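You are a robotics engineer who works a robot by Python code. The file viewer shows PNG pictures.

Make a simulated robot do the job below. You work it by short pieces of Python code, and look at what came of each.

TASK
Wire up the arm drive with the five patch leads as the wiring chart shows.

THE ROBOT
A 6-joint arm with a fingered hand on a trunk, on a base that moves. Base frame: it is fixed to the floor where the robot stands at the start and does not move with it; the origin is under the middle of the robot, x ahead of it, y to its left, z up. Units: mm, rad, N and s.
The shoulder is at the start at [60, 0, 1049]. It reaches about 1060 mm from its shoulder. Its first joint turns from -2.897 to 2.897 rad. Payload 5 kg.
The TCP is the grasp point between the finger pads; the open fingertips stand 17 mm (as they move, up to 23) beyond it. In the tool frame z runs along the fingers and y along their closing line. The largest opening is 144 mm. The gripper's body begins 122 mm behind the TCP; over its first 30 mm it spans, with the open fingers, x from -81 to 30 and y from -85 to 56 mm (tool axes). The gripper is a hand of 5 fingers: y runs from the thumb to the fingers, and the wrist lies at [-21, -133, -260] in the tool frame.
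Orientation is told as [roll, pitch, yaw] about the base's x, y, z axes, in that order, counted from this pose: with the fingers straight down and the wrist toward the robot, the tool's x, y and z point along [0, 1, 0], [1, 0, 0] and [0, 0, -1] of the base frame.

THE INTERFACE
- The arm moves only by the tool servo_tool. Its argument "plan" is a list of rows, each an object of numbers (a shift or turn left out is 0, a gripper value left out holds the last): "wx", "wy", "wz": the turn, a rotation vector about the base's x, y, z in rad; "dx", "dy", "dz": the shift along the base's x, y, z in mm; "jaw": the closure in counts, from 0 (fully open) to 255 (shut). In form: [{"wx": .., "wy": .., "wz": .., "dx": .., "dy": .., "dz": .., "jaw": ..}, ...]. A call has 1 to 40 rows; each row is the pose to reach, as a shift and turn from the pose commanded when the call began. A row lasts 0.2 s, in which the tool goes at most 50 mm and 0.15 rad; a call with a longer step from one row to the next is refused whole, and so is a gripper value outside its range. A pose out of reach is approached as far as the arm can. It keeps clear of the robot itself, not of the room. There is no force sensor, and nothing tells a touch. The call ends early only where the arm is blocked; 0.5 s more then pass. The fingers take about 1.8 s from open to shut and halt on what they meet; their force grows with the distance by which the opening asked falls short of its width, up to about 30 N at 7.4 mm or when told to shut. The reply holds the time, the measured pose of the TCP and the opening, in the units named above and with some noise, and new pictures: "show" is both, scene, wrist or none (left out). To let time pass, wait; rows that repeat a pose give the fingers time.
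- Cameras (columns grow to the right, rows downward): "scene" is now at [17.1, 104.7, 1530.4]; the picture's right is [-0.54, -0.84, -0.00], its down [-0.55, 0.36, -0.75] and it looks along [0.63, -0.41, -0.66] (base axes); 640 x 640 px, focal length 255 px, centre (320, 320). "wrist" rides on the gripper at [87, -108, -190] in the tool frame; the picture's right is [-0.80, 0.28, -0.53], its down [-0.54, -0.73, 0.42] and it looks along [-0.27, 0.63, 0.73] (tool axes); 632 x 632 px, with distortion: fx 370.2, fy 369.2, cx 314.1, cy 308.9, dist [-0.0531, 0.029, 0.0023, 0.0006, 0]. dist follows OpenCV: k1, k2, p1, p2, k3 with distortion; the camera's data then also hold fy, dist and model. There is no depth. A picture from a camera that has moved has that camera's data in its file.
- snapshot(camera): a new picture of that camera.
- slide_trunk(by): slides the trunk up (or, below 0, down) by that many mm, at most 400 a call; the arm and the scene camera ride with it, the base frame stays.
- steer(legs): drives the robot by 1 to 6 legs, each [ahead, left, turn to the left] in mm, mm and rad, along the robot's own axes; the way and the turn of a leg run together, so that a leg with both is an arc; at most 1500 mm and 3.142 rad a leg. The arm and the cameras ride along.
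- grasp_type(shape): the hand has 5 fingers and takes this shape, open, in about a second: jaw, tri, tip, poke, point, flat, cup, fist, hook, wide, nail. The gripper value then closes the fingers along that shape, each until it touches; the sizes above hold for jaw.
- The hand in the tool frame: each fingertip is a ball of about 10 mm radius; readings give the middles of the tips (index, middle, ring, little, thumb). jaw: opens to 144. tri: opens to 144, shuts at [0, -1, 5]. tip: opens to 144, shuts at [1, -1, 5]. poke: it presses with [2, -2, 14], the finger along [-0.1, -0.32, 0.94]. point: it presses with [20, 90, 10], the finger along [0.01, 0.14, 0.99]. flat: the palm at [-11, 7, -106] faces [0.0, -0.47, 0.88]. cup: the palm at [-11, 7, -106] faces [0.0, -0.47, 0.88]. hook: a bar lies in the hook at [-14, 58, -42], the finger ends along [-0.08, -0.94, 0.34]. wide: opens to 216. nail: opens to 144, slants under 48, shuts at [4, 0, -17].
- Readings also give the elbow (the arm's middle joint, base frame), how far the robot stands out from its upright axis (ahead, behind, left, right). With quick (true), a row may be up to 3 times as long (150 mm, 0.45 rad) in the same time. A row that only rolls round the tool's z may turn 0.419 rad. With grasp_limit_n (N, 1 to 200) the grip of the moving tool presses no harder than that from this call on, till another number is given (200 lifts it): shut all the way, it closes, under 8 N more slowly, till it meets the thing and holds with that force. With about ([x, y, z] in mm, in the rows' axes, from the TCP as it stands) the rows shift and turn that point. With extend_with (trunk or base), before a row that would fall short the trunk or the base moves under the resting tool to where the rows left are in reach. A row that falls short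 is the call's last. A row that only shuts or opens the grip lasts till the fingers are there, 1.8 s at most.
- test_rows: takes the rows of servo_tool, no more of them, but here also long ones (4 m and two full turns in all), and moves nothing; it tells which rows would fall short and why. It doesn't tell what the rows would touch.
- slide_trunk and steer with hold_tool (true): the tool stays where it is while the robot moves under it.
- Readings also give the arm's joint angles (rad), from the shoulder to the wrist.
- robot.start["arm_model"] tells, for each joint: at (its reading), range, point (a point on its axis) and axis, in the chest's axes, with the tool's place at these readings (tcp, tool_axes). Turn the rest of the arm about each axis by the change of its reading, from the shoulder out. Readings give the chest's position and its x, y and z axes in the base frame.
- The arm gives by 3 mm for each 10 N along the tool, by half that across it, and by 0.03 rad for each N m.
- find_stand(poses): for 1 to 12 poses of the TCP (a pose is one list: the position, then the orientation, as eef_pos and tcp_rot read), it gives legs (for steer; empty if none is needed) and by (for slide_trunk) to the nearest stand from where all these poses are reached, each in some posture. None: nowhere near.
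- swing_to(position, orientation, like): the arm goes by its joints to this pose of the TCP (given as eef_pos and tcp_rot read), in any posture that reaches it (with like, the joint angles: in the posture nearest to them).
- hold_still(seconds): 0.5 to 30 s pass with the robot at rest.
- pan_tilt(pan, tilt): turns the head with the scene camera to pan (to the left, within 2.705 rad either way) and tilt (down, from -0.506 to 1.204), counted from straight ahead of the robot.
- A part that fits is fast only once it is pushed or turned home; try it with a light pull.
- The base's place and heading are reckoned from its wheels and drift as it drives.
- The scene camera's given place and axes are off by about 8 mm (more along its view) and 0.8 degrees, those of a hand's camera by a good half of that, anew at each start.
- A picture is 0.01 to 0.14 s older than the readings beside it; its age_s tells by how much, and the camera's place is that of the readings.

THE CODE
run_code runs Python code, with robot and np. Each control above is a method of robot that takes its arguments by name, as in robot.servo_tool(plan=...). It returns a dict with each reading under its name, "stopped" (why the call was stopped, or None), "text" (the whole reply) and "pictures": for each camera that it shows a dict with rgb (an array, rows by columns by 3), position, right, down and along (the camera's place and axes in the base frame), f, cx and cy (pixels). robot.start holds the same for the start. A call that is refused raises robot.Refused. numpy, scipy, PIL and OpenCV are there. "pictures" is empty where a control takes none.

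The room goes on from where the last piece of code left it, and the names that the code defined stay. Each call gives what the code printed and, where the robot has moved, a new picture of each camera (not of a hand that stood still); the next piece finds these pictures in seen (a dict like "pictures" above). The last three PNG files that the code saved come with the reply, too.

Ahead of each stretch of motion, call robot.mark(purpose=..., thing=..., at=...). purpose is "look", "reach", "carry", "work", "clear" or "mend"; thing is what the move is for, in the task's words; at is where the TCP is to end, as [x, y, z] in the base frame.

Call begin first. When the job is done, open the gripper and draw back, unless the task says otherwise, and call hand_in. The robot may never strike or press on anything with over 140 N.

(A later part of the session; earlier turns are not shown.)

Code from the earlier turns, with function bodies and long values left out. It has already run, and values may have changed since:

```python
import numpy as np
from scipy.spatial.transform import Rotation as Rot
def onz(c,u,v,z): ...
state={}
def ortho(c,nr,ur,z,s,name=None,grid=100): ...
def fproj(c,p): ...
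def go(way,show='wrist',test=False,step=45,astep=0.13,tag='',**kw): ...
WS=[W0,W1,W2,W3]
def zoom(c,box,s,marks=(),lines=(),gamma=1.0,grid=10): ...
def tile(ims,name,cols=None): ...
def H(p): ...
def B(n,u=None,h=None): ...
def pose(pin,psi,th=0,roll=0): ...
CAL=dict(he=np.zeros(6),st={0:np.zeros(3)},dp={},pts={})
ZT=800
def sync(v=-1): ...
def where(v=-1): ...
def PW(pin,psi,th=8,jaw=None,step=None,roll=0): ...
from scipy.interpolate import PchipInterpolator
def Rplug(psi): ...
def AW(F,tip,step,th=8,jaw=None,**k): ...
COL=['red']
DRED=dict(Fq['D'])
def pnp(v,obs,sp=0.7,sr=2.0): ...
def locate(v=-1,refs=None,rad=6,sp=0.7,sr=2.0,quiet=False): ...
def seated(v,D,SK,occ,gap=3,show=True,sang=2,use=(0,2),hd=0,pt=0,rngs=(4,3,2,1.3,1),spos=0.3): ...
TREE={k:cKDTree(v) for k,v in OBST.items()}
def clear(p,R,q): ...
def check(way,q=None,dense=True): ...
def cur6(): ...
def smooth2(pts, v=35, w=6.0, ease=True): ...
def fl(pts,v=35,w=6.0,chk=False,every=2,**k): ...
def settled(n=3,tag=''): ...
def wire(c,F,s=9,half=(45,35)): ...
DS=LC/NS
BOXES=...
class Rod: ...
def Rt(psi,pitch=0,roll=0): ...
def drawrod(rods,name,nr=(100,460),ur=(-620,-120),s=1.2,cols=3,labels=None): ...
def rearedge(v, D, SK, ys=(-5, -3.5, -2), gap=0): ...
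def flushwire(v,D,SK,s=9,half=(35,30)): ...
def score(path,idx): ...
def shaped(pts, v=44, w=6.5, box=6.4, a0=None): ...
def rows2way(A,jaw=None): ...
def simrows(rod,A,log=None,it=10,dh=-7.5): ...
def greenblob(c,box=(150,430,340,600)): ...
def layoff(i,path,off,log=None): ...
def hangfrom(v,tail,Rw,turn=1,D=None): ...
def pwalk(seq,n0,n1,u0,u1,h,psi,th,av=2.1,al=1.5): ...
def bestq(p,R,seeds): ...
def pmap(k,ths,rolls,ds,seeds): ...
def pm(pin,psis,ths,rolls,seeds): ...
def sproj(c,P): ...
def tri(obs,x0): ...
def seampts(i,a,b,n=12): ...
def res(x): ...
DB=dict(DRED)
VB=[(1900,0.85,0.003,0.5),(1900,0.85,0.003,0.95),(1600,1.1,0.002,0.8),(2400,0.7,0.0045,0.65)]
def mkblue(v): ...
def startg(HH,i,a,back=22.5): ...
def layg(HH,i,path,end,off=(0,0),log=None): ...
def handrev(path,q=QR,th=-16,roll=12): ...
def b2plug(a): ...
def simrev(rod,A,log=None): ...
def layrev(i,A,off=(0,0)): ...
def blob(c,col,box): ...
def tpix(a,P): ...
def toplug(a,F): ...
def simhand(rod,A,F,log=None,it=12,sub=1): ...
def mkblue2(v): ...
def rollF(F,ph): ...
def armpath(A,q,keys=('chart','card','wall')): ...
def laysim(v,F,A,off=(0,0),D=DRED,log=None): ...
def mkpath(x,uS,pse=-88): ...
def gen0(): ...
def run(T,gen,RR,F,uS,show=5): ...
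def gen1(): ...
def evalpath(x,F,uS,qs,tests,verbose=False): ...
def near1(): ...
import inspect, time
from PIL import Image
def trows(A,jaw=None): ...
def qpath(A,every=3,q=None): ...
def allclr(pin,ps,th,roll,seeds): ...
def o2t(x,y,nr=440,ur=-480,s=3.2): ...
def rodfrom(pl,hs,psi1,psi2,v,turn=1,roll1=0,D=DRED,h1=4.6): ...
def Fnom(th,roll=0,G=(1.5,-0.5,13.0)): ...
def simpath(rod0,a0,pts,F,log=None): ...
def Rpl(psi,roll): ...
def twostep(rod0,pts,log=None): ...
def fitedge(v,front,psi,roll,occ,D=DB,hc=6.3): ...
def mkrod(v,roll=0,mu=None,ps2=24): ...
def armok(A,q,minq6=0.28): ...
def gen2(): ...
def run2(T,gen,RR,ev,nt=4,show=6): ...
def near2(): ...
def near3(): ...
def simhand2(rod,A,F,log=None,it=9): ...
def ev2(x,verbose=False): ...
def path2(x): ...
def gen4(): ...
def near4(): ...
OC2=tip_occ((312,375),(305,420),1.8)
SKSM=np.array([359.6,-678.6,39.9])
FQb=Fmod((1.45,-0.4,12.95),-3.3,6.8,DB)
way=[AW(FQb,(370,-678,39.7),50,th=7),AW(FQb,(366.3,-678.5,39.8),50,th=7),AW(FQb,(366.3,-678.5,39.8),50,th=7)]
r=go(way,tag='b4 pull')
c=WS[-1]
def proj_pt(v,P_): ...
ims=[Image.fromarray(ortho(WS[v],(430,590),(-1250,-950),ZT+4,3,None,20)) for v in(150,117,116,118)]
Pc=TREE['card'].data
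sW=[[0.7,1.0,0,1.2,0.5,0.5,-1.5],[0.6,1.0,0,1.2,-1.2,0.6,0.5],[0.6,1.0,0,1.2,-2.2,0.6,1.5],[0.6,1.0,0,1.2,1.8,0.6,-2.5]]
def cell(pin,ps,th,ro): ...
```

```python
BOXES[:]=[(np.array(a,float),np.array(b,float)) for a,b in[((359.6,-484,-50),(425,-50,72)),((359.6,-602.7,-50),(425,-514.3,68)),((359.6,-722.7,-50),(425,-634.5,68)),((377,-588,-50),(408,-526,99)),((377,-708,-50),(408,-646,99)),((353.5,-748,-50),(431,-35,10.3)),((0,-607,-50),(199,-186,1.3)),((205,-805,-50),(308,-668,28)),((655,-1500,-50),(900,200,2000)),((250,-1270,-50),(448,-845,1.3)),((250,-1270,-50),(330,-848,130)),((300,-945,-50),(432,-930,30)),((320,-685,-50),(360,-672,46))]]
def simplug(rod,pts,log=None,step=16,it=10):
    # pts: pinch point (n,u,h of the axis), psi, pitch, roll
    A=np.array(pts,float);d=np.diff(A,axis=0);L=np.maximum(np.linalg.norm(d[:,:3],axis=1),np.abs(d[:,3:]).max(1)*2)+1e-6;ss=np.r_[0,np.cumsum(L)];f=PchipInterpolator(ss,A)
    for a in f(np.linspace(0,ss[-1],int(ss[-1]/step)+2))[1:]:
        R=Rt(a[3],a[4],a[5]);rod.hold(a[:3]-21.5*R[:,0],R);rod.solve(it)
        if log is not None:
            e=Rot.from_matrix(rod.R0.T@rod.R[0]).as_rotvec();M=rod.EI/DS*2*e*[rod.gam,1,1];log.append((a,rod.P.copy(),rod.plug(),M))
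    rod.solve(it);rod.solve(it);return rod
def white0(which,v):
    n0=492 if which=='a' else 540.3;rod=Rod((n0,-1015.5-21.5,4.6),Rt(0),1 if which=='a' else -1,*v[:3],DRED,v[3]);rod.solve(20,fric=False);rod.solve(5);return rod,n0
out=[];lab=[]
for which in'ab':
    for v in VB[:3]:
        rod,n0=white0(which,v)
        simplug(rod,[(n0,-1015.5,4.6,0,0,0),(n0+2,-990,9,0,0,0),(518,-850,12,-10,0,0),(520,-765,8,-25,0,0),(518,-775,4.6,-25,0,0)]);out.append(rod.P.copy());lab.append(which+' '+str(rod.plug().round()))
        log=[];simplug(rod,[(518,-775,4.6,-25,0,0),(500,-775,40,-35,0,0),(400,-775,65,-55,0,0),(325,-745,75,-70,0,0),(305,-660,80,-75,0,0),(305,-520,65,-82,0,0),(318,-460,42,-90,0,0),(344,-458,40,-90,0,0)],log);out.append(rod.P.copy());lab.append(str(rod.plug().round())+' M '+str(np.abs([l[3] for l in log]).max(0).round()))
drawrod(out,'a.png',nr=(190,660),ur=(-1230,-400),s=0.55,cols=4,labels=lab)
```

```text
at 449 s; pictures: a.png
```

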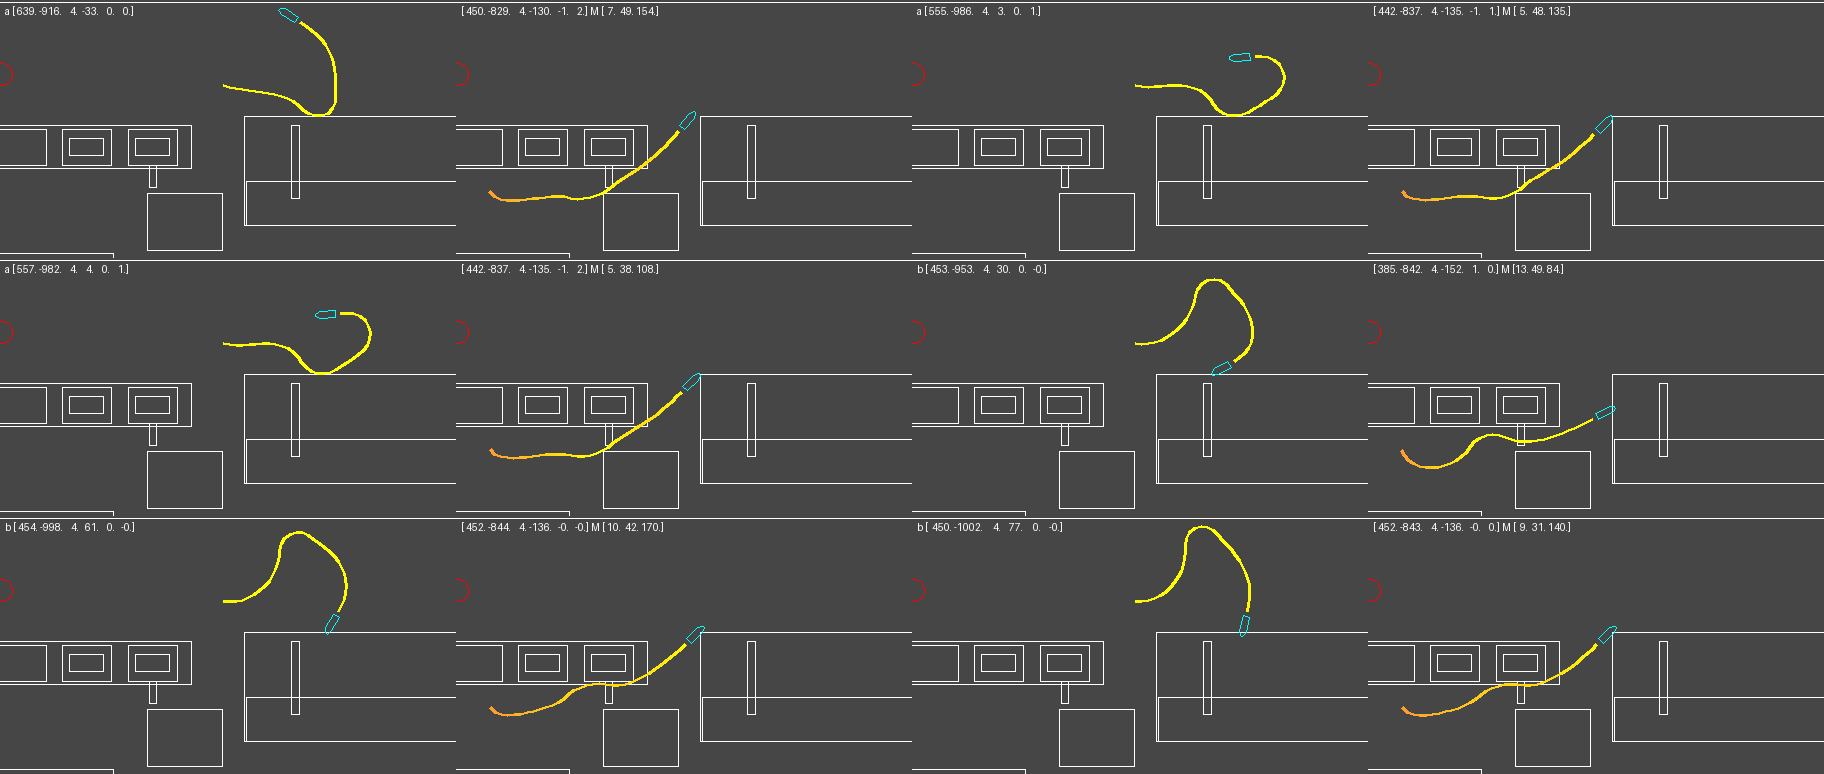

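```python
sync();a=cur6();print(np.round(a,1))
def chkA(A,q=None,every=2,lim=45,jaw=None):
    q=np.array(state['r']['joint angles']) if q is None else q
    for i,a_ in enumerate(A):
        q0=q;q,e,o=clear(*pose(a_[:3],*a_[3:6]),q)
        if i%every==0 or i==len(A)-1 or e>1 or np.abs(q-q0).max()>0.5: print(i,np.round(a_).astype(int),q.round(2)[[0,1,3,4,5,6]],'e%.0f'%e,{k:'%.0f(%d)'%v for k,v in o.items() if v[0]<lim})
    return q
p=[(338,-680,75,-93,6,0),(360,-720,135,-88,0,0),(460,-800,130,-60,-22,0),(515,-920,80,-30,-46,1),(497,-1005,42,-21,-50,1),(492,-1013,30,-20,-50,1)]
A=shaped(p,v=40,w=7,box=1.5);q=chkA(A,every=1);print(trows(A))
A2=shaped([(492,-1015,11,-20,-50,1),(496,-985,16,-21,-50,1),(520,-850,20,-30,-48,0),(522,-765,16,-36,-46,0),(520,-775,12,-36,-46,0)],v=35,w=7,box=1.5,a0=A[-1]);q=chkA(A2,q)
A3=shaped([(520,-775,30,-38,-40,0),(520,-778,36,-38,-15,0),(520,-780,32,-22,8,0),(520,-780,12,-22,8,0)],v=35,w=7,box=1.5,a0=A2[-1]);q=chkA(A3,q)
A4=shaped([(505,-778,45,-32,8,0),(420,-785,70,-55,8,0),(335,-765,80,-72,8,0),(315,-680,88,-82,8,0),(315,-540,70,-88,8,0),(326,-460,49,-90,8,0)],v=32,w=7,box=1.5,a0=A3[-1]);q=chkA(A4,q)
```

```text
[ 343.  -678.    47.2  -93.3    6.6    0. ]
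0 [ 341 -679   60  -93    6    0] [ 0.29  0.55  2.08 -1.44  0.74  2.27] e0 {'units': '7(0)', 'tray': '30(3)'}
1 [ 342 -688   95  -92    5    0] [ 0.31  0.48  2.07 -1.34  0.78  2.08] e0 {'units': '21(0)'}
2 [ 354 -710  126  -89    2    0] [ 0.34  0.46  1.98 -1.24  0.83  1.82] e0 {'units': '20(3)'}
3 [ 369 -729  135  -86   -2    0] [ 0.36  0.5   1.87 -1.19  0.87  1.62] e0 {'units': '22(0)'}
4 [ 388 -745  134  -81   -6    0] [ 0.37  0.57  1.77 -1.17  0.9   1.46] e0 {'units': '21(0)'}
5 [ 409 -759  134  -76  -10    0] [ 0.37  0.64  1.65 -1.17  0.94  1.29] e0 {'units': '24(0)', 'card': '28(8)'}
6 [ 430 -773  133  -70  -15    0] [ 0.37  0.71  1.54 -1.17  0.97  1.13] e0 {'units': '34(0)', 'card': '10(8)'}
7 [ 449 -788  131  -64  -19    0] [ 0.37  0.78  1.43 -1.19  0.99  0.99] e0 {'card': '22(8)'}
8 [ 464 -805  129  -58  -23    0] [ 0.37  0.84  1.35 -1.22  1.    0.87] e0 {}
9 [ 477 -823  124  -53  -28    0] [ 0.37  0.9   1.27 -1.26  1.    0.77] e0 {}
10 [ 490 -842  117  -47  -33    0] [ 0.37  0.97  1.19 -1.32  0.99  0.68] e0 {}
11 [ 501 -863  107  -42  -37    1] [ 0.38  1.03  1.13 -1.38  0.96  0.62] e0 {}
12 [ 510 -885   96  -37  -42    1] [ 0.39  1.08  1.09 -1.45  0.92  0.59] e0 {'wall': '41(8)'}
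13 [ 514 -910   85  -32  -45    1] [ 0.42  1.13  1.07 -1.53  0.85  0.6 ] e0 {'wall': '38(8)'}
14 [ 513 -940   73  -28  -47    1] [ 0.46  1.16  1.06 -1.62  0.77  0.63] e0 {'wall': '42(8)'}
15 [ 505 -977   58  -24  -49    1] [ 0.51  1.2   1.04 -1.71  0.68  0.68] e0 {}
16 [  496 -1005    39   -21   -50     1] [ 0.56  1.23  1.03 -1.81  0.6   0.76] e0 {'units': '39(12)', 'card': '29(11)'}
17 [  492 -1013    30   -20   -50     1] [ 0.58  1.25  1.03 -1.86  0.57  0.8 ] e0 {'units': '38(12)', 'card': '23(11)'}
(18, 'every row is in reach\nfingertips at the last pose, as now bent (base frame): [[935.0, -792.0, 828.0], [953.0, -733.0, 897.0], [947.0, -739.0, 921.0], [943.0, -742.0, 939.0], [911.0, -777.0, 831.0]]')
0 [  492 -1013    20   -20   -50     1] [ 0.58  1.27  1.01 -1.87  0.57  0.81] e0 {'units': '34(12)', 'card': '22(2)'}
2 [ 501 -960   17  -22  -50    1] [ 0.5   1.23  1.09 -1.87  0.68  0.85] e0 {'units': '28(12)', 'card': '32(0)'}
4 [ 514 -895   20  -27  -49    0] [ 0.39  1.21  1.12 -1.79  0.82  0.82] e0 {'wall': '41(8)'}
6 [ 521 -824   20  -32  -47    0] [ 0.28  1.2   1.14 -1.69  0.96  0.8 ] e0 {'wall': '31(8)'}
8 [ 521 -771   15  -36  -46    0] [ 0.21  1.2   1.13 -1.62  1.07  0.8 ] e0 {'wall': '28(8)'}
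9 [ 520 -775   12  -36  -46    0] [ 0.21  1.21  1.13 -1.63  1.06  0.8 ] e0 {'wall': '29(8)'}
0 [ 520 -775   19  -37  -44    0] [ 0.22  1.18  1.15 -1.59  1.04  0.81] e0 {'wall': '30(8)'}
2 [ 520 -776   34  -38  -31    0] [ 0.29  1.05  1.28 -1.43  0.82  0.91] e0 {'wall': '39(8)'}
4 [ 520 -778   36  -38  -18    0] [ 0.38  0.96  1.38 -1.26  0.54  0.99] e0 {}
6 [ 520 -779   36  -33   -4    0] [ 0.5   0.91  1.46 -0.71  0.2   0.63] e0 {}
7 [ 520 -780   35  -28    2    0] [ 0.57  0.92  1.45  0.5   0.18 -0.63] e0 {'card': '40(11)'}
8 [ 520 -780   33  -23    7    0] [ 0.61  0.94  1.41  0.84  0.31 -1.08] e0 {'card': '16(11)'}
10 [ 520 -780   12  -22    8    0] [ 0.63  1.    1.38  0.95  0.34 -1.21] e0 {'units': '44(2)', 'card': '10(11)'}
0 [ 517 -779   21  -24    8    0] [ 0.62  0.96  1.41  0.94  0.31 -1.16] e0 {'units': '43(2)', 'card': '14(11)'}
2 [ 490 -779   53  -38    8    0] [ 0.6   0.82  1.6   0.77  0.12 -0.7 ] e0 {'units': '26(2)', 'card': '12(10)'}
3 [ 464 -782   61  -45    8    0] [0.6  0.75 1.7  0.01 0.04 0.19] e0 {'units': '19(2)', 'card': '4(9)'}
4 [ 436 -784   67  -51    8    0] [ 0.6   0.69  1.79 -1.55  0.08  1.83] e0 {'units': '16(1)', 'card': '-15(9)'}
6 [ 370 -778   76  -65    8    0] [ 0.6   0.56  2.   -1.86  0.25  2.25] e0 {'units': '19(0)', 'card': '3(8)'}
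8 [ 328 -750   82  -75    8    0] [ 0.54  0.47  2.15 -1.8   0.4   2.32] e0 {'chart': '32(16)', 'units': '30(0)', 'tray': '43(0)', 'card': '44(5)'}
10 [ 316 -684   88  -82    8    0] [ 0.37  0.4   2.25 -1.66  0.56  2.34] e0 {'chart': '31(11)', 'units': '35(3)'}
12 [ 315 -621   84  -85    8    0] [ 0.21  0.39  2.29 -1.55  0.68  2.39] e0 {'chart': '36(11)', 'units': '35(3)'}
14 [ 315 -559   73  -87    8    0] [ 0.04  0.41  2.29 -1.46  0.78  2.45] e0 {'chart': '36(16)', 'units': '34(3)'}
16 [ 319 -497   60  -89    8    0] [-0.12  0.47  2.25 -1.36  0.86  2.49] e0 {'chart': '37(16)', 'units': '29(3)'}
18 [ 326 -460   49  -90    8    0] [-0.21  0.52  2.2  -1.3   0.9   2.51] e0 {'chart': '42(16)', 'units': '23(0)'}
at 449 s; pictures: scene, wrist
```

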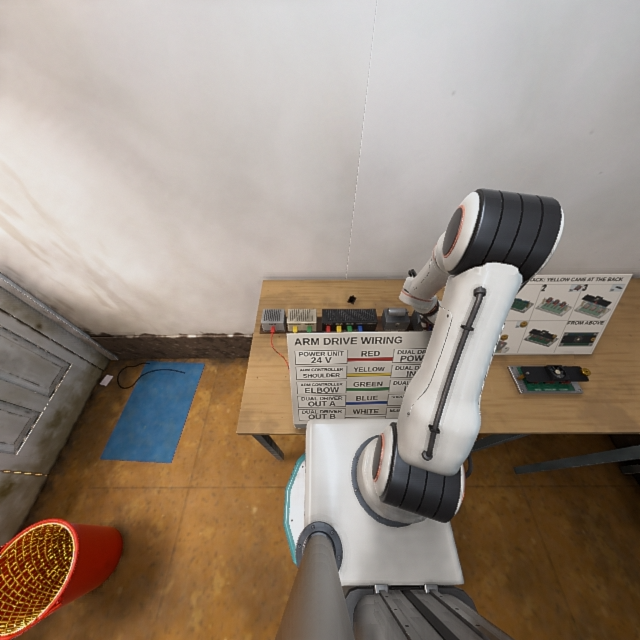

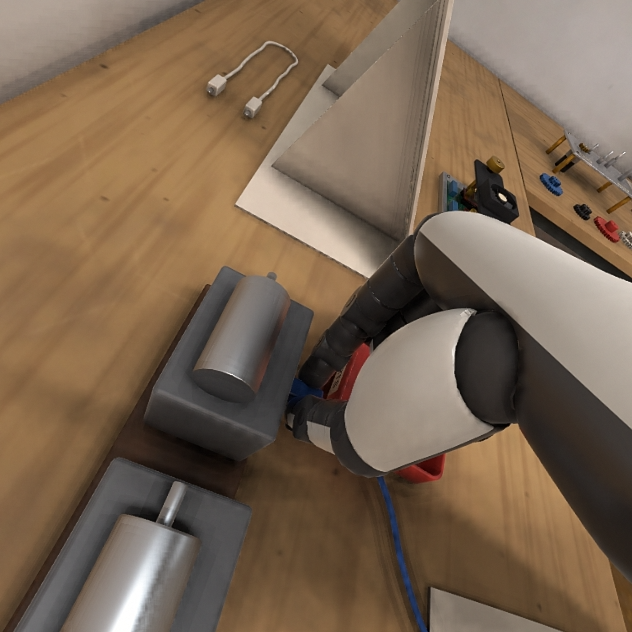

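```python
p=[(338,-680,78,-93,6,0),(362,-705,135,-88,0,0),(468,-775,135,-62,-22,0),(512,-910,84,-31,-46,1),(497,-1003,44,-21,-50,1),(492,-1012,32,-20,-50,1)]
A=shaped(p,v=40,w=7,box=1.5,a0=[341.5,-678.5,58,-93.3,6.6,0]);chkA(A,every=1,lim=32)
way=[PW((339.5,-678,47.3),a[3],a[4]),PW((339.5,-678,47.3),a[3],a[4]),PW((342.5,-678,47.3),a[3],a[4])]
r=go(way,show='none',tag='b4 pull2')
robot.mark(purpose='clear',thing='blue plug in SHOULDER MOTOR IN',at=[float(x) for x in pose((338,-680,78),-93,6)[0]])
r=go([PW((342.5,-678.3,47.3),a[3],a[4],208),PW((341.5,-678.5,60),a[3],a[4],208)],tag='b4 open');settled();locate(refs=[150,149,148],sp=1.0,sr=2.5)
COL[0]='blue';print(rearedge(-1,DB,SKSM));flushwire(-1,DB,SKSM).save('b.png');COL[0]='white'
```

```text
0 [ 340 -680   71  -93    6    0] [ 0.29  0.52  2.09 -1.41  0.75  2.23] e0 {'units': '9(0)'}
1 [ 345 -688  106  -91    4    0] [ 0.31  0.46  2.05 -1.3   0.8   2.  ] e0 {'units': '20(0)'}
2 [ 361 -704  131  -88    0    0] [ 0.32  0.47  1.95 -1.21  0.86  1.75] e0 {'units': '20(3)'}
3 [ 380 -718  135  -84   -4    0] [ 0.33  0.53  1.84 -1.18  0.91  1.57] e0 {'units': '21(0)'}
4 [ 403 -730  135  -79   -8    0] [ 0.33  0.6   1.71 -1.17  0.96  1.4 ] e0 {'units': '21(0)'}
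5 [ 427 -743  135  -74  -12    0] [ 0.33  0.68  1.59 -1.17  1.    1.23] e0 {'units': '22(0)'}
6 [ 448 -757  135  -68  -17    0] [ 0.33  0.75  1.47 -1.18  1.04  1.07] e0 {}
7 [ 465 -772  135  -63  -21    0] [ 0.33  0.81  1.37 -1.2   1.06  0.94] e0 {}
8 [ 477 -789  133  -58  -26    0] [ 0.33  0.87  1.29 -1.24  1.07  0.82] e0 {}
9 [ 487 -809  128  -52  -30    0] [ 0.34  0.93  1.22 -1.29  1.06  0.73] e0 {}
10 [ 497 -831  119  -47  -35    0] [ 0.34  0.99  1.16 -1.34  1.04  0.66] e0 {}
11 [ 504 -854  109  -41  -39    1] [ 0.36  1.04  1.12 -1.41  1.    0.61] e0 {}
12 [ 509 -880   97  -36  -43    1] [ 0.38  1.08  1.1  -1.48  0.94  0.6 ] e0 {}
13 [ 512 -907   85  -32  -46    1] [ 0.41  1.12  1.09 -1.56  0.86  0.61] e0 {}
14 [ 509 -940   73  -27  -48    1] [ 0.46  1.15  1.08 -1.64  0.77  0.65] e0 {}
15 [ 504 -976   59  -24  -49    1] [ 0.51  1.19  1.06 -1.73  0.68  0.7 ] e0 {}
16 [  496 -1004    41   -21   -50     1] [ 0.56  1.22  1.04 -1.82  0.6   0.77] e0 {'card': '29(11)'}
17 [  492 -1012    32   -20   -50     1] [ 0.58  1.24  1.04 -1.85  0.57  0.8 ] e0 {'card': '23(11)'}
t 449.6 T [ 338.4 -677.6   50.9] err [-2.1  1.7 -1.3] [-1. -4.  2.] w 7.9 q [0.279, 0.578, 0.0, 2.08, -1.471, 0.733, 2.328]
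t 451.3 T [ 336.3 -679.5   64.3] err [-3.6  0.5 -0.6] [-0. -2.  2.] w 26.8 q [0.284, 0.548, 0.0, 2.087, -1.443, 0.74, 2.285]
W 151
settled after 1 d 0.0051
locate 151 specks 4 obs 147 med 0.4 dp [ 0.817 -1.23   0.535  0.432  4.459 -1.884] sd [0.069 0.084 0.272 0.776 1.108 0.387]
pin [ 340.3  -679.99   59.37] psi -93.33 th 6.55 roll 0.00
[0.1 0.4 0.4]
at 451 s; pictures: scene, wrist, b.png
```

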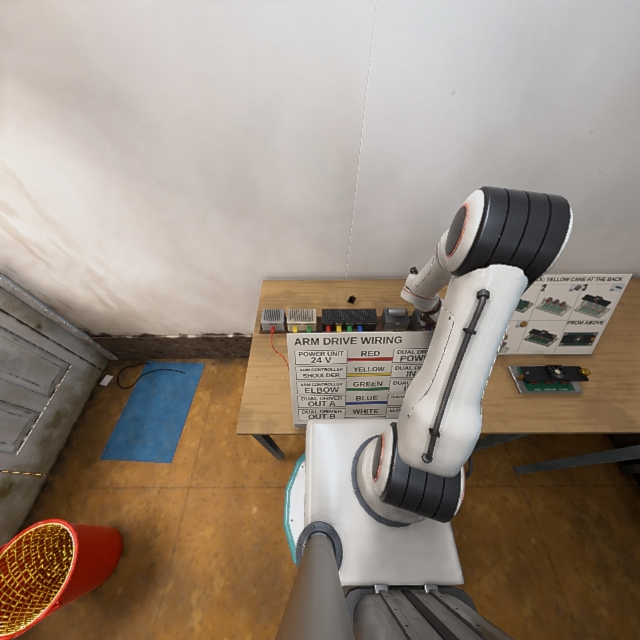

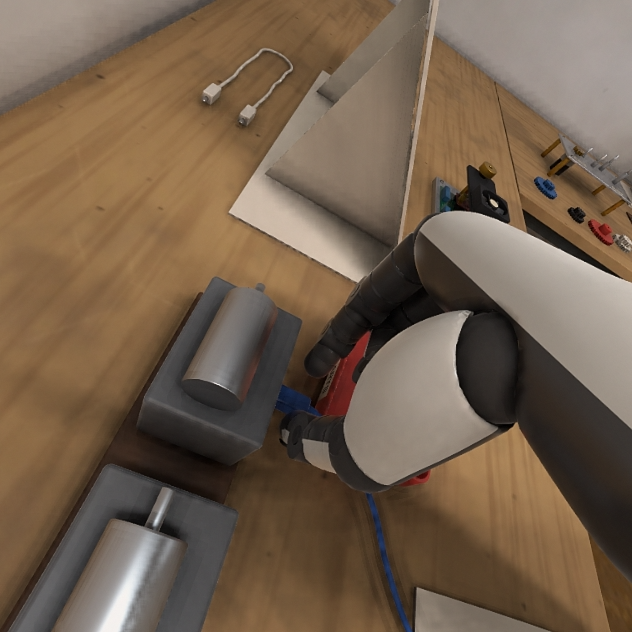

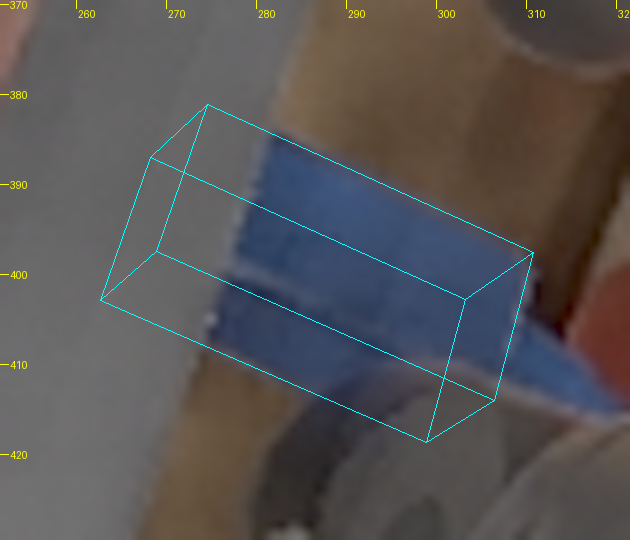

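```python
sync()
p=[(337,-681,80,-93,6,0,208),(362,-705,137,-88,0,0,206),(468,-775,137,-62,-22,0,204),(512,-910,86,-31,-46,1,203),(497,-1003,46,-21,-50,1,202),(492,-1012,33,-20,-50,1,202)]
go(smooth2(p,40,7),test=True,astep=0.15)
robot.mark(purpose='reach',thing='first white plug',at=[float(x) for x in pose((492,-1015,11),-20,-50,1)[0]])
r=fl(p,v=40,w=7,show='both',tag='w1 pre');settled();locate(refs=[150,151,117,118],sp=2,sr=4,rad=8)
c=WS[-1];zoom(c,(230,320,400,470),6).save('a.png')
```

```text
18 every row is in reach
fingertips at the last pose, as now bent (base frame): [[946.0, -796.0, 832.0], [946.0, -740.0, 890.0], [939.0, -742.0, 916.0], [936.0, -745.0, 933.0], [905.0, -770.0, 835.0]]
t 456.1 T [  492.5 -1009.3    37.5] err [-1.5  0.4  0.5] [8. 1. 0.] w 28.3 q [0.576, 1.23, 0.0, 1.042, -1.84, 0.569, 0.789]
W 152
settled after 1 d 0.0061
locate 152 specks 0 obs 0 med None dp None sd None
pin [  489.96 -1013.3     32.43] psi -20.70 th -49.52 roll -0.85
at 456 s; pictures: scene, wrist, a.png
```

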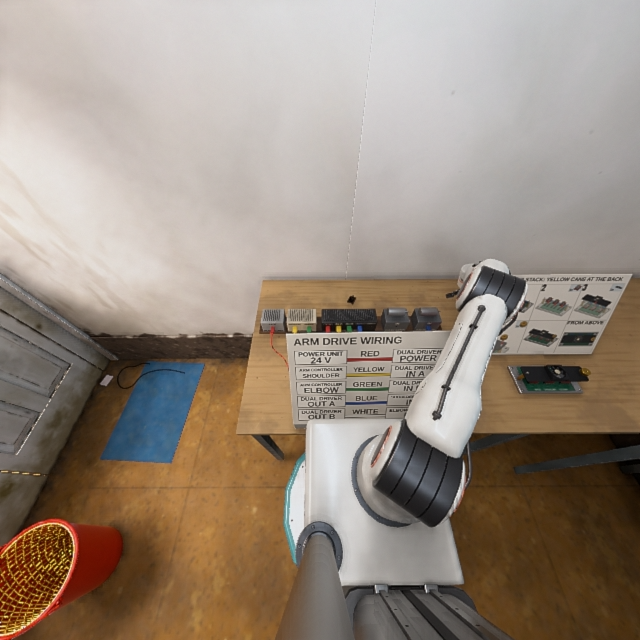

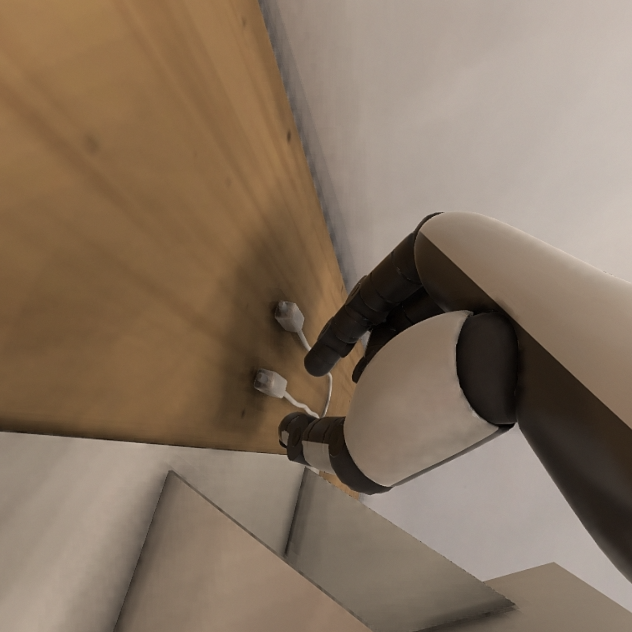

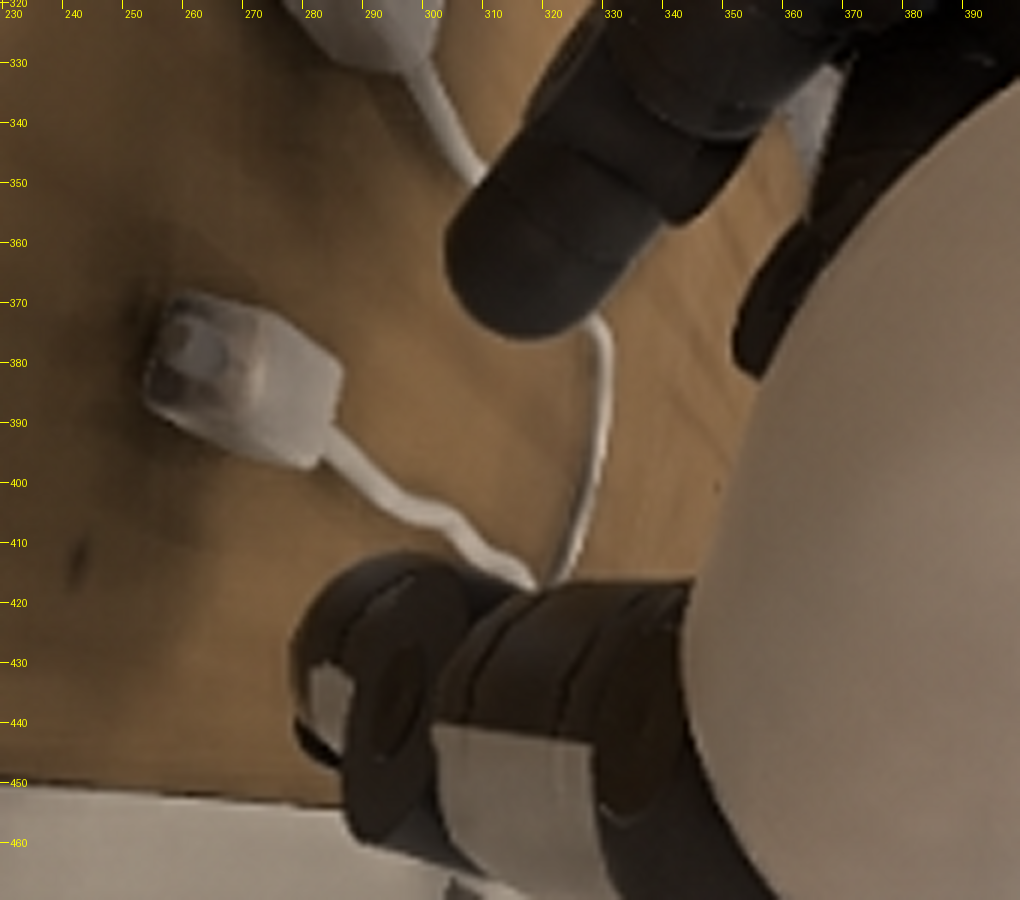

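```python
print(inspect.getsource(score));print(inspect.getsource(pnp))
DW=dict(DRED)
def wbox(c,front,psi,D=DW,s=9,half=(40,30)):
    return wire(c,dict(D=D,p=B(front[0],front[1],4.55),R=Rplug(psi)),s=s,half=half)
tile([wbox(WS[v],f,0,s=s_,half=h_) for v,s_,h_ in((152,7,(35,30)),(150,17.5,(14,12)),(116,17.5,(14,12))) for f in((492.3,-999.5),(540.3,-999.5))],'a.png',cols=2)
```

```text
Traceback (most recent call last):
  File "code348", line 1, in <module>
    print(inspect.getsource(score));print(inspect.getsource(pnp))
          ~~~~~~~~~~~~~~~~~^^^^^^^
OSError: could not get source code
at 456 s; pictures: none, as the robot has not moved
```

```python
print(score(np.array([[200,190,180.],[150,110,70],[120,110,105]]),'white'))
DW=dict(DRED)
def wbox(c,front,psi,D=DW,s=9,half=(40,30)):
    return wire(c,dict(D=D,p=B(front[0],front[1],4.55),R=Rplug(psi)),s=s,half=half)
tile([wbox(WS[v],f,0,s=s_,half=h_) for v,s_,h_ in((152,7,(35,30)),(150,17.5,(14,12)),(116,17.5,(14,12))) for f in((492.3,-999.5),(540.3,-999.5))],'a.png',cols=2)
```

```text
[ 1.535 -3.259  0.438]
at 456 s; pictures: a.png
```

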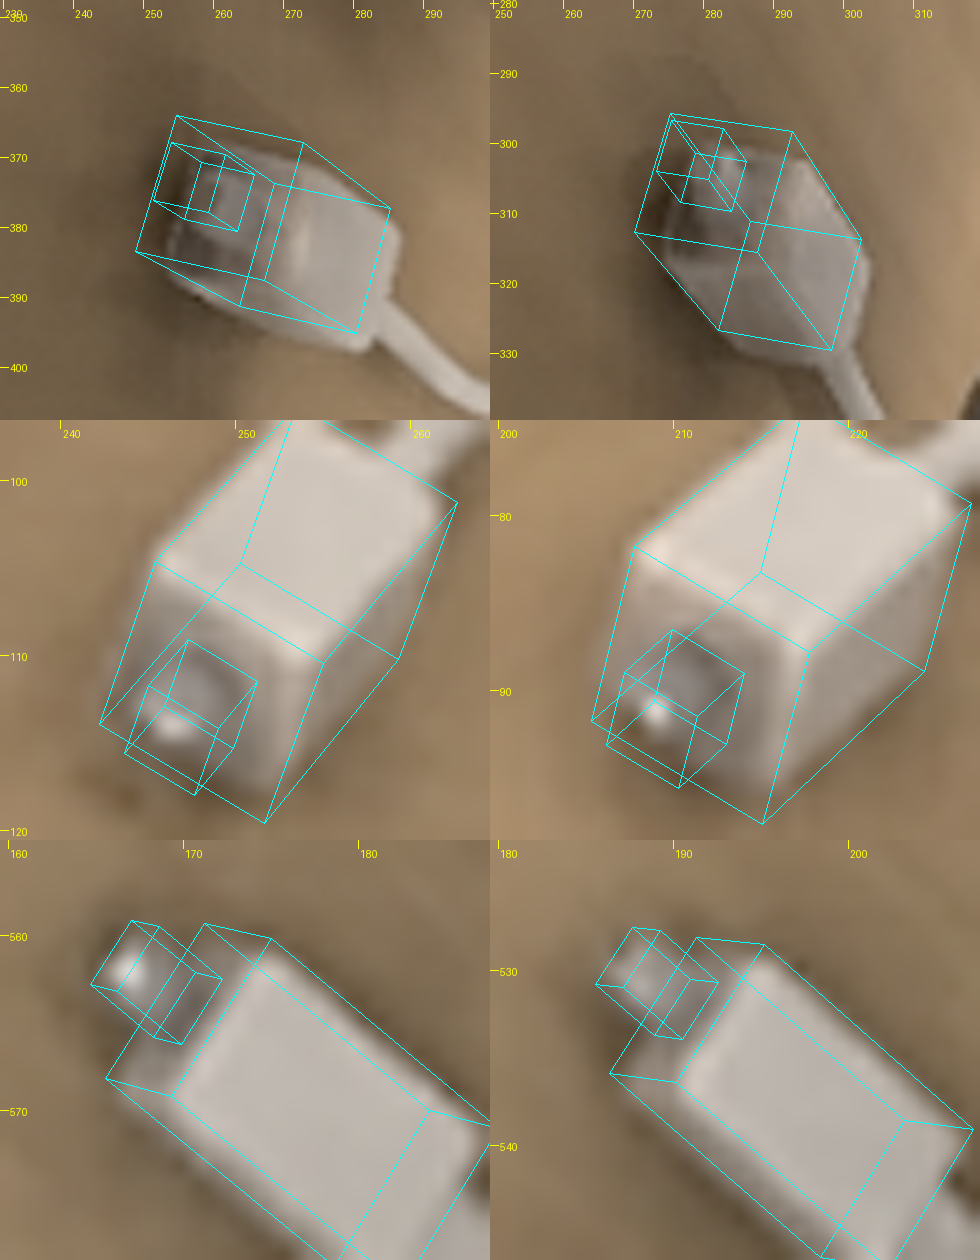

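```python
c=WS[152];P0=np.array([492.3,-1014,4.55]);J=np.array([(proj_pt(152,P0+d)-proj_pt(152,P0)) for d in np.eye(3)]).T;print(J.round(2))
print(np.linalg.solve(J[:,[0,2]],[2.5,3.0]))
for uv in((242.5,413.5),(91,146),(289,137)): print(H(onz(c,*uv,CAL['zt'])).round(1))
for v in(150,151,147,117,116):
    ims=ortho(WS[v],(440,660),(-1100,-850),CAL['zt'],2.2,None,50);Image.fromarray(ims).save('t%d.png'%v)
tile([Image.open('t%d.png'%v) for v in(150,147,117,116)]+[Image.fromarray(ortho(c,(440,660),(-1100,-850),CAL['zt'],2.2,None,50))],'a.png',cols=3)
```

```text
[[ 0.42 -0.49  1.39]
 [-1.48 -0.31  0.31]]
[-1.557  2.27 ]
[  467.8 -1003.2    -1.7]
[ 523.9 -845.    -1.7]
[ 634.5 -947.    -1.7]
at 456 s; pictures: t117.png, t116.png, a.png
```

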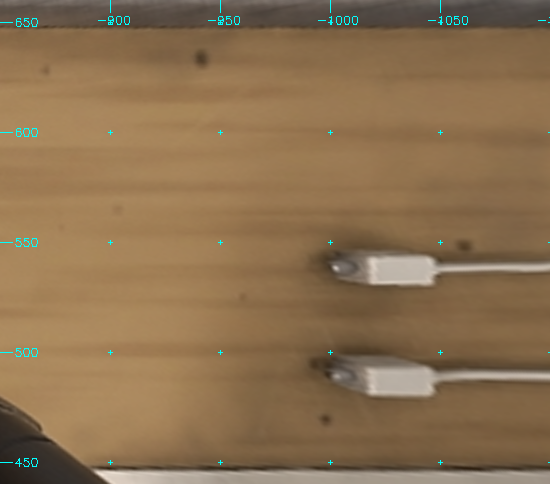

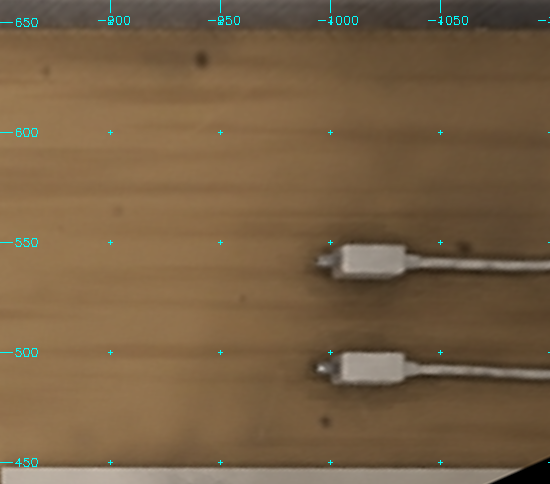

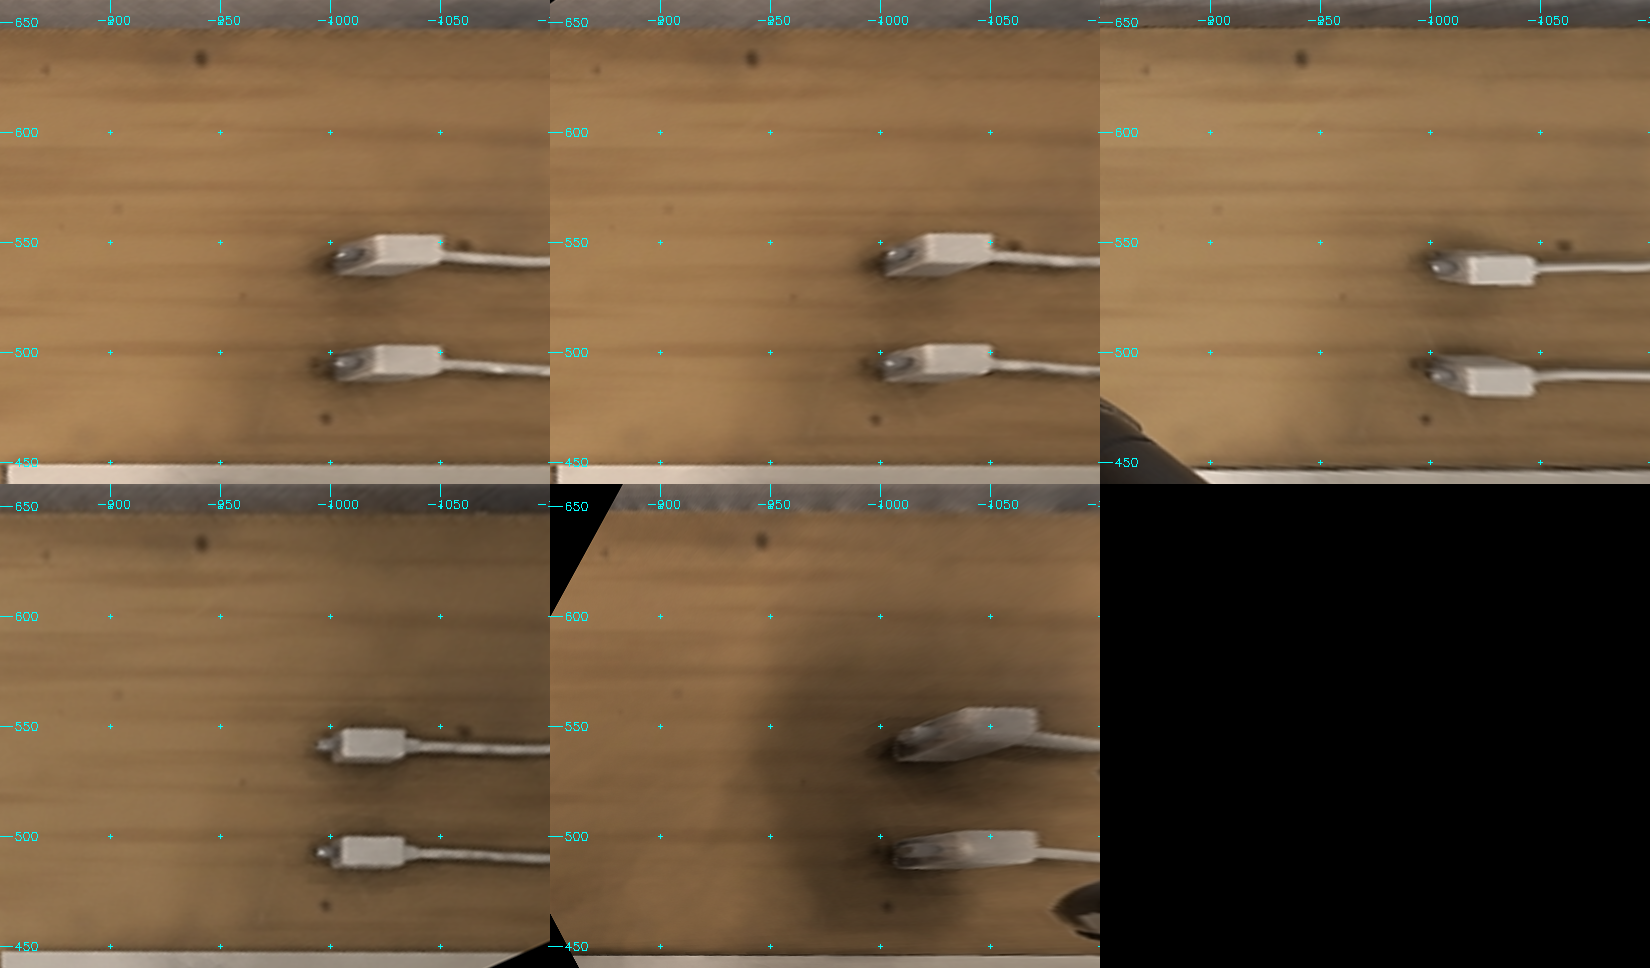

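```python
tr_=[(469.5,-998),(633,-941.3),(564.5,-903.5),(525.3,-960),(628,-871)];ob_=[(467.8,-1003.2),(634.4,-946.5),(564.8,-908),(524.5,-965),(628.5,-875)]
zt=CAL['zt']-ZT
obs=[(B(a_[0],a_[1],zt),proj_pt(152,(b_[0],b_[1],zt)),0.6) for a_,b_ in zip(tr_,ob_)]
print(pnp(152,obs,2.0,4.0),CAL['dp'].get(152));where(152)
tile([wbox(WS[152],f,0,s=7,half=(35,30)) for f in((492.3,-1000),(540.3,-1000))],'a.png',cols=2)
c=WS[152];print([H(c['tp']+c['tR']@np.array(state['r']['fingertips'][k])).round(1) for k in(0,4)])
```

```text
(np.float64(0.48367295888317), array([0.262, 0.444, 0.337, 3.394, 2.582, 2.942])) [ 2.091  2.145 -1.284  0.223  0.54   1.712]
pin [  491.62 -1010.81    31.14] psi -20.60 th -49.53 roll -0.88
[array([  515.1, -1021.1,    30.1]), array([  467.5, -1002. ,    32.8])]
at 456 s; pictures: a.png
```

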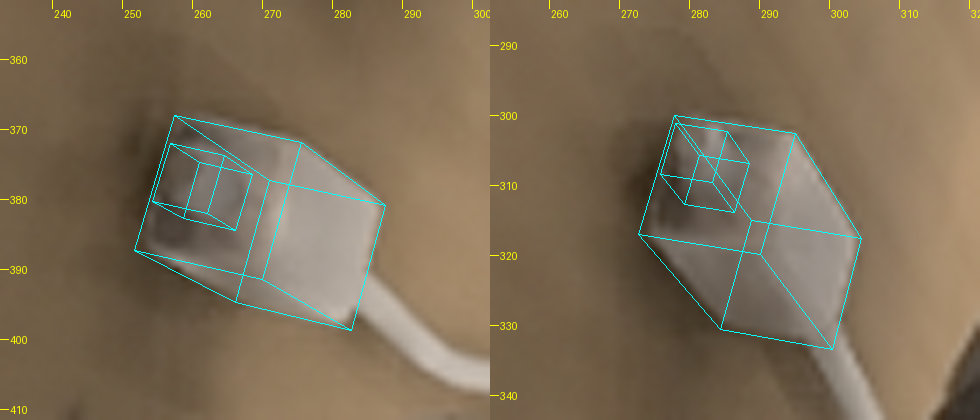

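```python
sync(152)
way=[PW((492.3,-1011,21),-19.5,-50,205),PW((492.3,-1011,13),-19.5,-50,207),PW((492.3,-1011,10),-19.5,-50,207),PW((492.3,-1011,10),-19.5,-50,207),PW((492.3,-1011,10),-19.5,-50,255),PW((492.3,-1011,10),-19.5,-50,255)]
check(way[:3],dense=False)
r=go(way,tag='w1 close',grasp_limit_n=12);settled();CAL['dp'][len(WS)-1]=CAL['dp'][152].copy();where();print(r['fingertips'])
c=WS[-1];zoom(c,(250,340,360,450),8,gamma=0.6).save('a.png')
```

```text
[  492. -1011.    21.] [ 0.58  1.25  0.    1.05 -1.94  0.56  0.89] err 0 {'units': '30(12)', 'card': '19(2)'}
[  492. -1011.    13.] [ 0.58  1.27  0.    1.04 -1.95  0.56  0.9 ] err 0 {'units': '27(12)', 'card': '17(2)'}
[  492. -1011.    10.] [ 0.58  1.28  0.    1.03 -1.96  0.56  0.91] err 0 {'units': '26(12)', 'card': '17(2)'}
t 458.8 T [  494.7 -1008.4    16.1] err [ 0.4 -0.2  2.1] [-3. -1. -3.] w 10.6 q [0.576, 1.267, 0.0, 1.04, -1.955, 0.567, 0.904]
W 153
settled after 1 d 0.0026
pin [  492.62 -1008.2     10.01] psi -19.58 th -50.06 roll 0.03
[[2.1, 11.9, 4.1], [-11.5, -5.8, -78.2], [-34.6, -9.7, -89.0], [-50.7, -9.1, -96.6], [0.0, -17.0, 3.9]]
at 459 s; pictures: scene, wrist, a.png
```

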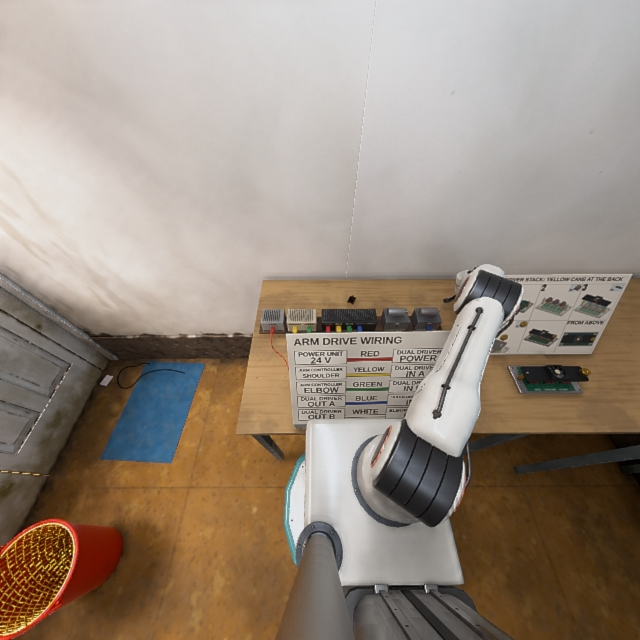

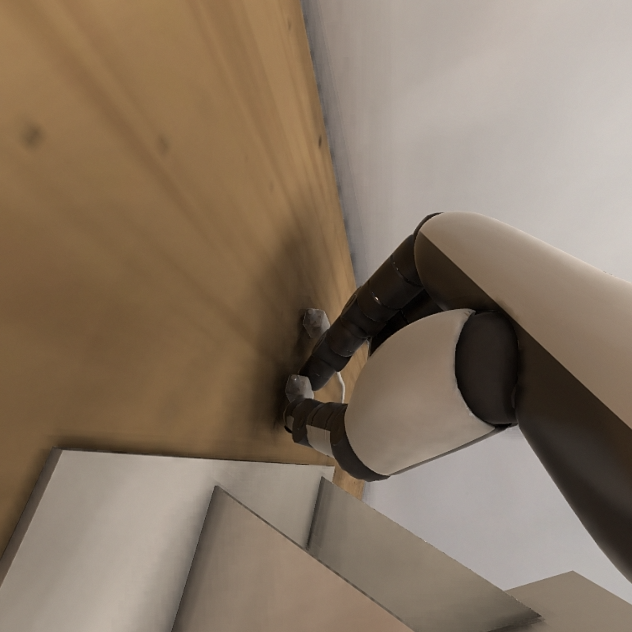

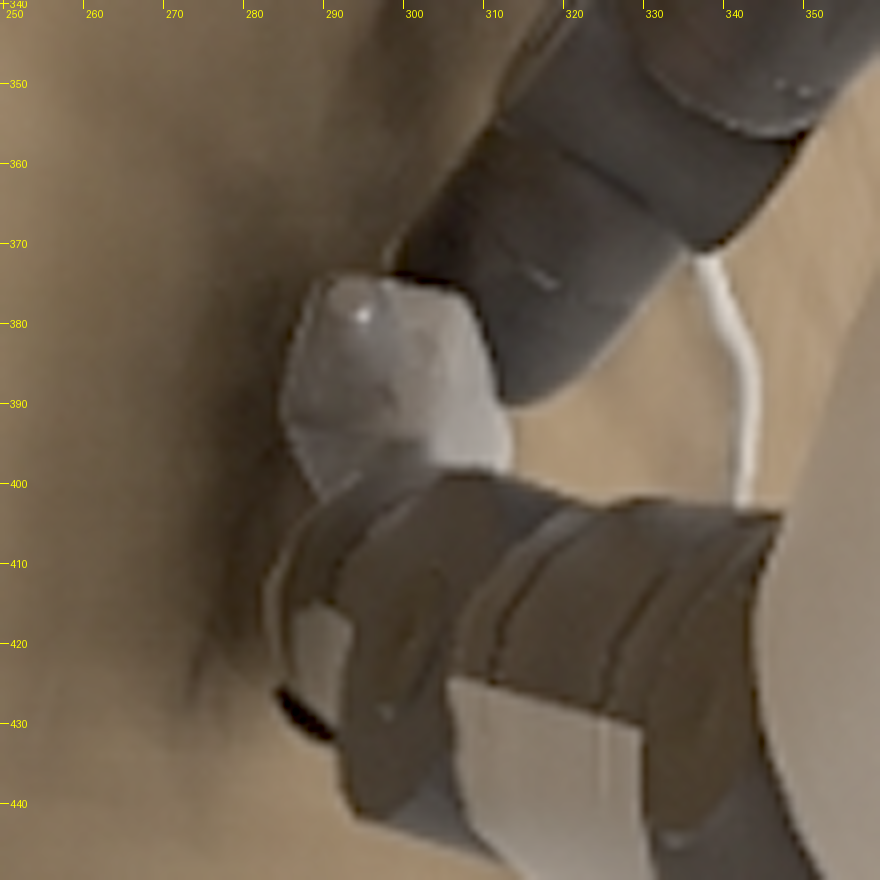

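```python
qT=np.array([0.4,0.8,0,1.6,-1.1,1.0,2.2])
def cell2(pin,ps,th):
    q,e,o=clear(*pose(pin,ps,th,0),qT);m_=min(v[0] for v in o.values());kk=min(o,key=lambda z:o[z][0]);return '%3.0f%s%-2d'%(m_-e,kk[:2],o[kk][1])
for ps,th in((-105,8),(-120,8),(-135,8),(-150,8),(-120,-5),(-135,-5)):
    print('psi',ps,'th',th,'   u:',list(range(-770,-851,-15)))
    for n in(370,400,430,460,490): print('  n',n,' '.join(cell2((n,u,12),ps,th) for u in range(-770,-851,-15)))
```

```text
psi -105 th 8    u: [-770, -785, -800, -815, -830, -845]
  n 370 -19un2  -18un2   -5un2  -13ca8  -15ca8  -25ca9 
  n 400 -22un2  -20un2   -6un2   -5ca8  -12ca8  -16ca9 
  n 430  -6un1   -4un2    2un2    6ca8   -1ca8   -8ca9 
  n 460   4un7   18un7   26un2   28ca8   19ca9   10ca9 
  n 490  11un7   23un7   37un7   45un11  40ca9   34ca9 
psi -120 th 8    u: [-770, -785, -800, -815, -830, -845]
  n 370 -21un2  -18un2   -3un2   -7ca8  -13ca8  -21ca9 
  n 400 -19un2  -17un2   -3un2    9ca8   -3ca8  -14ca8 
  n 430 -10un7    4un7   15un2   23un2   12ca8    1ca8 
  n 460 -10un7    4un7   19un7   34un7   31ca8   25ca8 
  n 490  10un7   16un7   26un7   28wa12  28wa12  28wa12
psi -135 th 8    u: [-770, -785, -800, -815, -830, -845]
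  n 370 -21un2  -12un2    2un2   -4ca8  -13ca8  -16ca9 
  n 400  -9un1   -2un2    7un2   16ca8    7ca8   -2ca8 
  n 430 -10un7   -7un7    8un7   23un7   28ca8   18ca8 
  n 460  -2un6    0un7   11un7   24un7   39un7   39ca8 
  n 490  -1un6   12wa12  12wa12  12wa12  12wa12  12wa12
psi -150 th 8    u: [-770, -785, -800, -815, -830, -845]
  n 370 -18un2   -3un2   10un2   -2ca8  -10ca8  -15ca8 
  n 400 -11un7   -8un7    0un7   15un7   13ca8    7ca9 
  n 430 -11un7   -9un7    0un7   15un7   30un7   31ca9 
  n 460 -12un6   -2un6   11un8   23un7   34wa12  20ch14
  n 490  -4un8   -0un8  -21ch14 -26ch14 -31ch14 -37ch14
psi -120 th -5    u: [-770, -785, -800, -815, -830, -845]
  n 370 -21un2   -8un2    5ca8   -6ca8  -15ca8  -21ca9 
  n 400  -9un1    3un2   15un2    6ca8   -5ca8  -14ca8 
  n 430  -2un7   13un7   28un7   21ca8   12ca8   10ca8 
  n 460   5un7   16wa12  16wa12  16wa12  16wa12  16wa12
  n 490 -13wa12 -13wa12 -13wa12 -13wa12 -13wa12 -28ch14
psi -135 th -5    u: [-770, -785, -800, -815, -830, -845]
  n 370 -12un2    3un2    6ca8   -4ca8   -9ca8  -19ca9 
  n 400  -9un7    5un7   20un7   14ca8    5ca8   -5ca8 
  n 430 -10un7    5un7   20un7   33ca8   23ca8   14ca8 
  n 460   7un6    8wa12   8wa12   8wa12 -30ch14 -35ch14
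  n 490 -23wa12 -26ch14 -31ch14 -36ch14 -42ch14 -47ch14
at 459 s; pictures: none, as the robot has not moved
```

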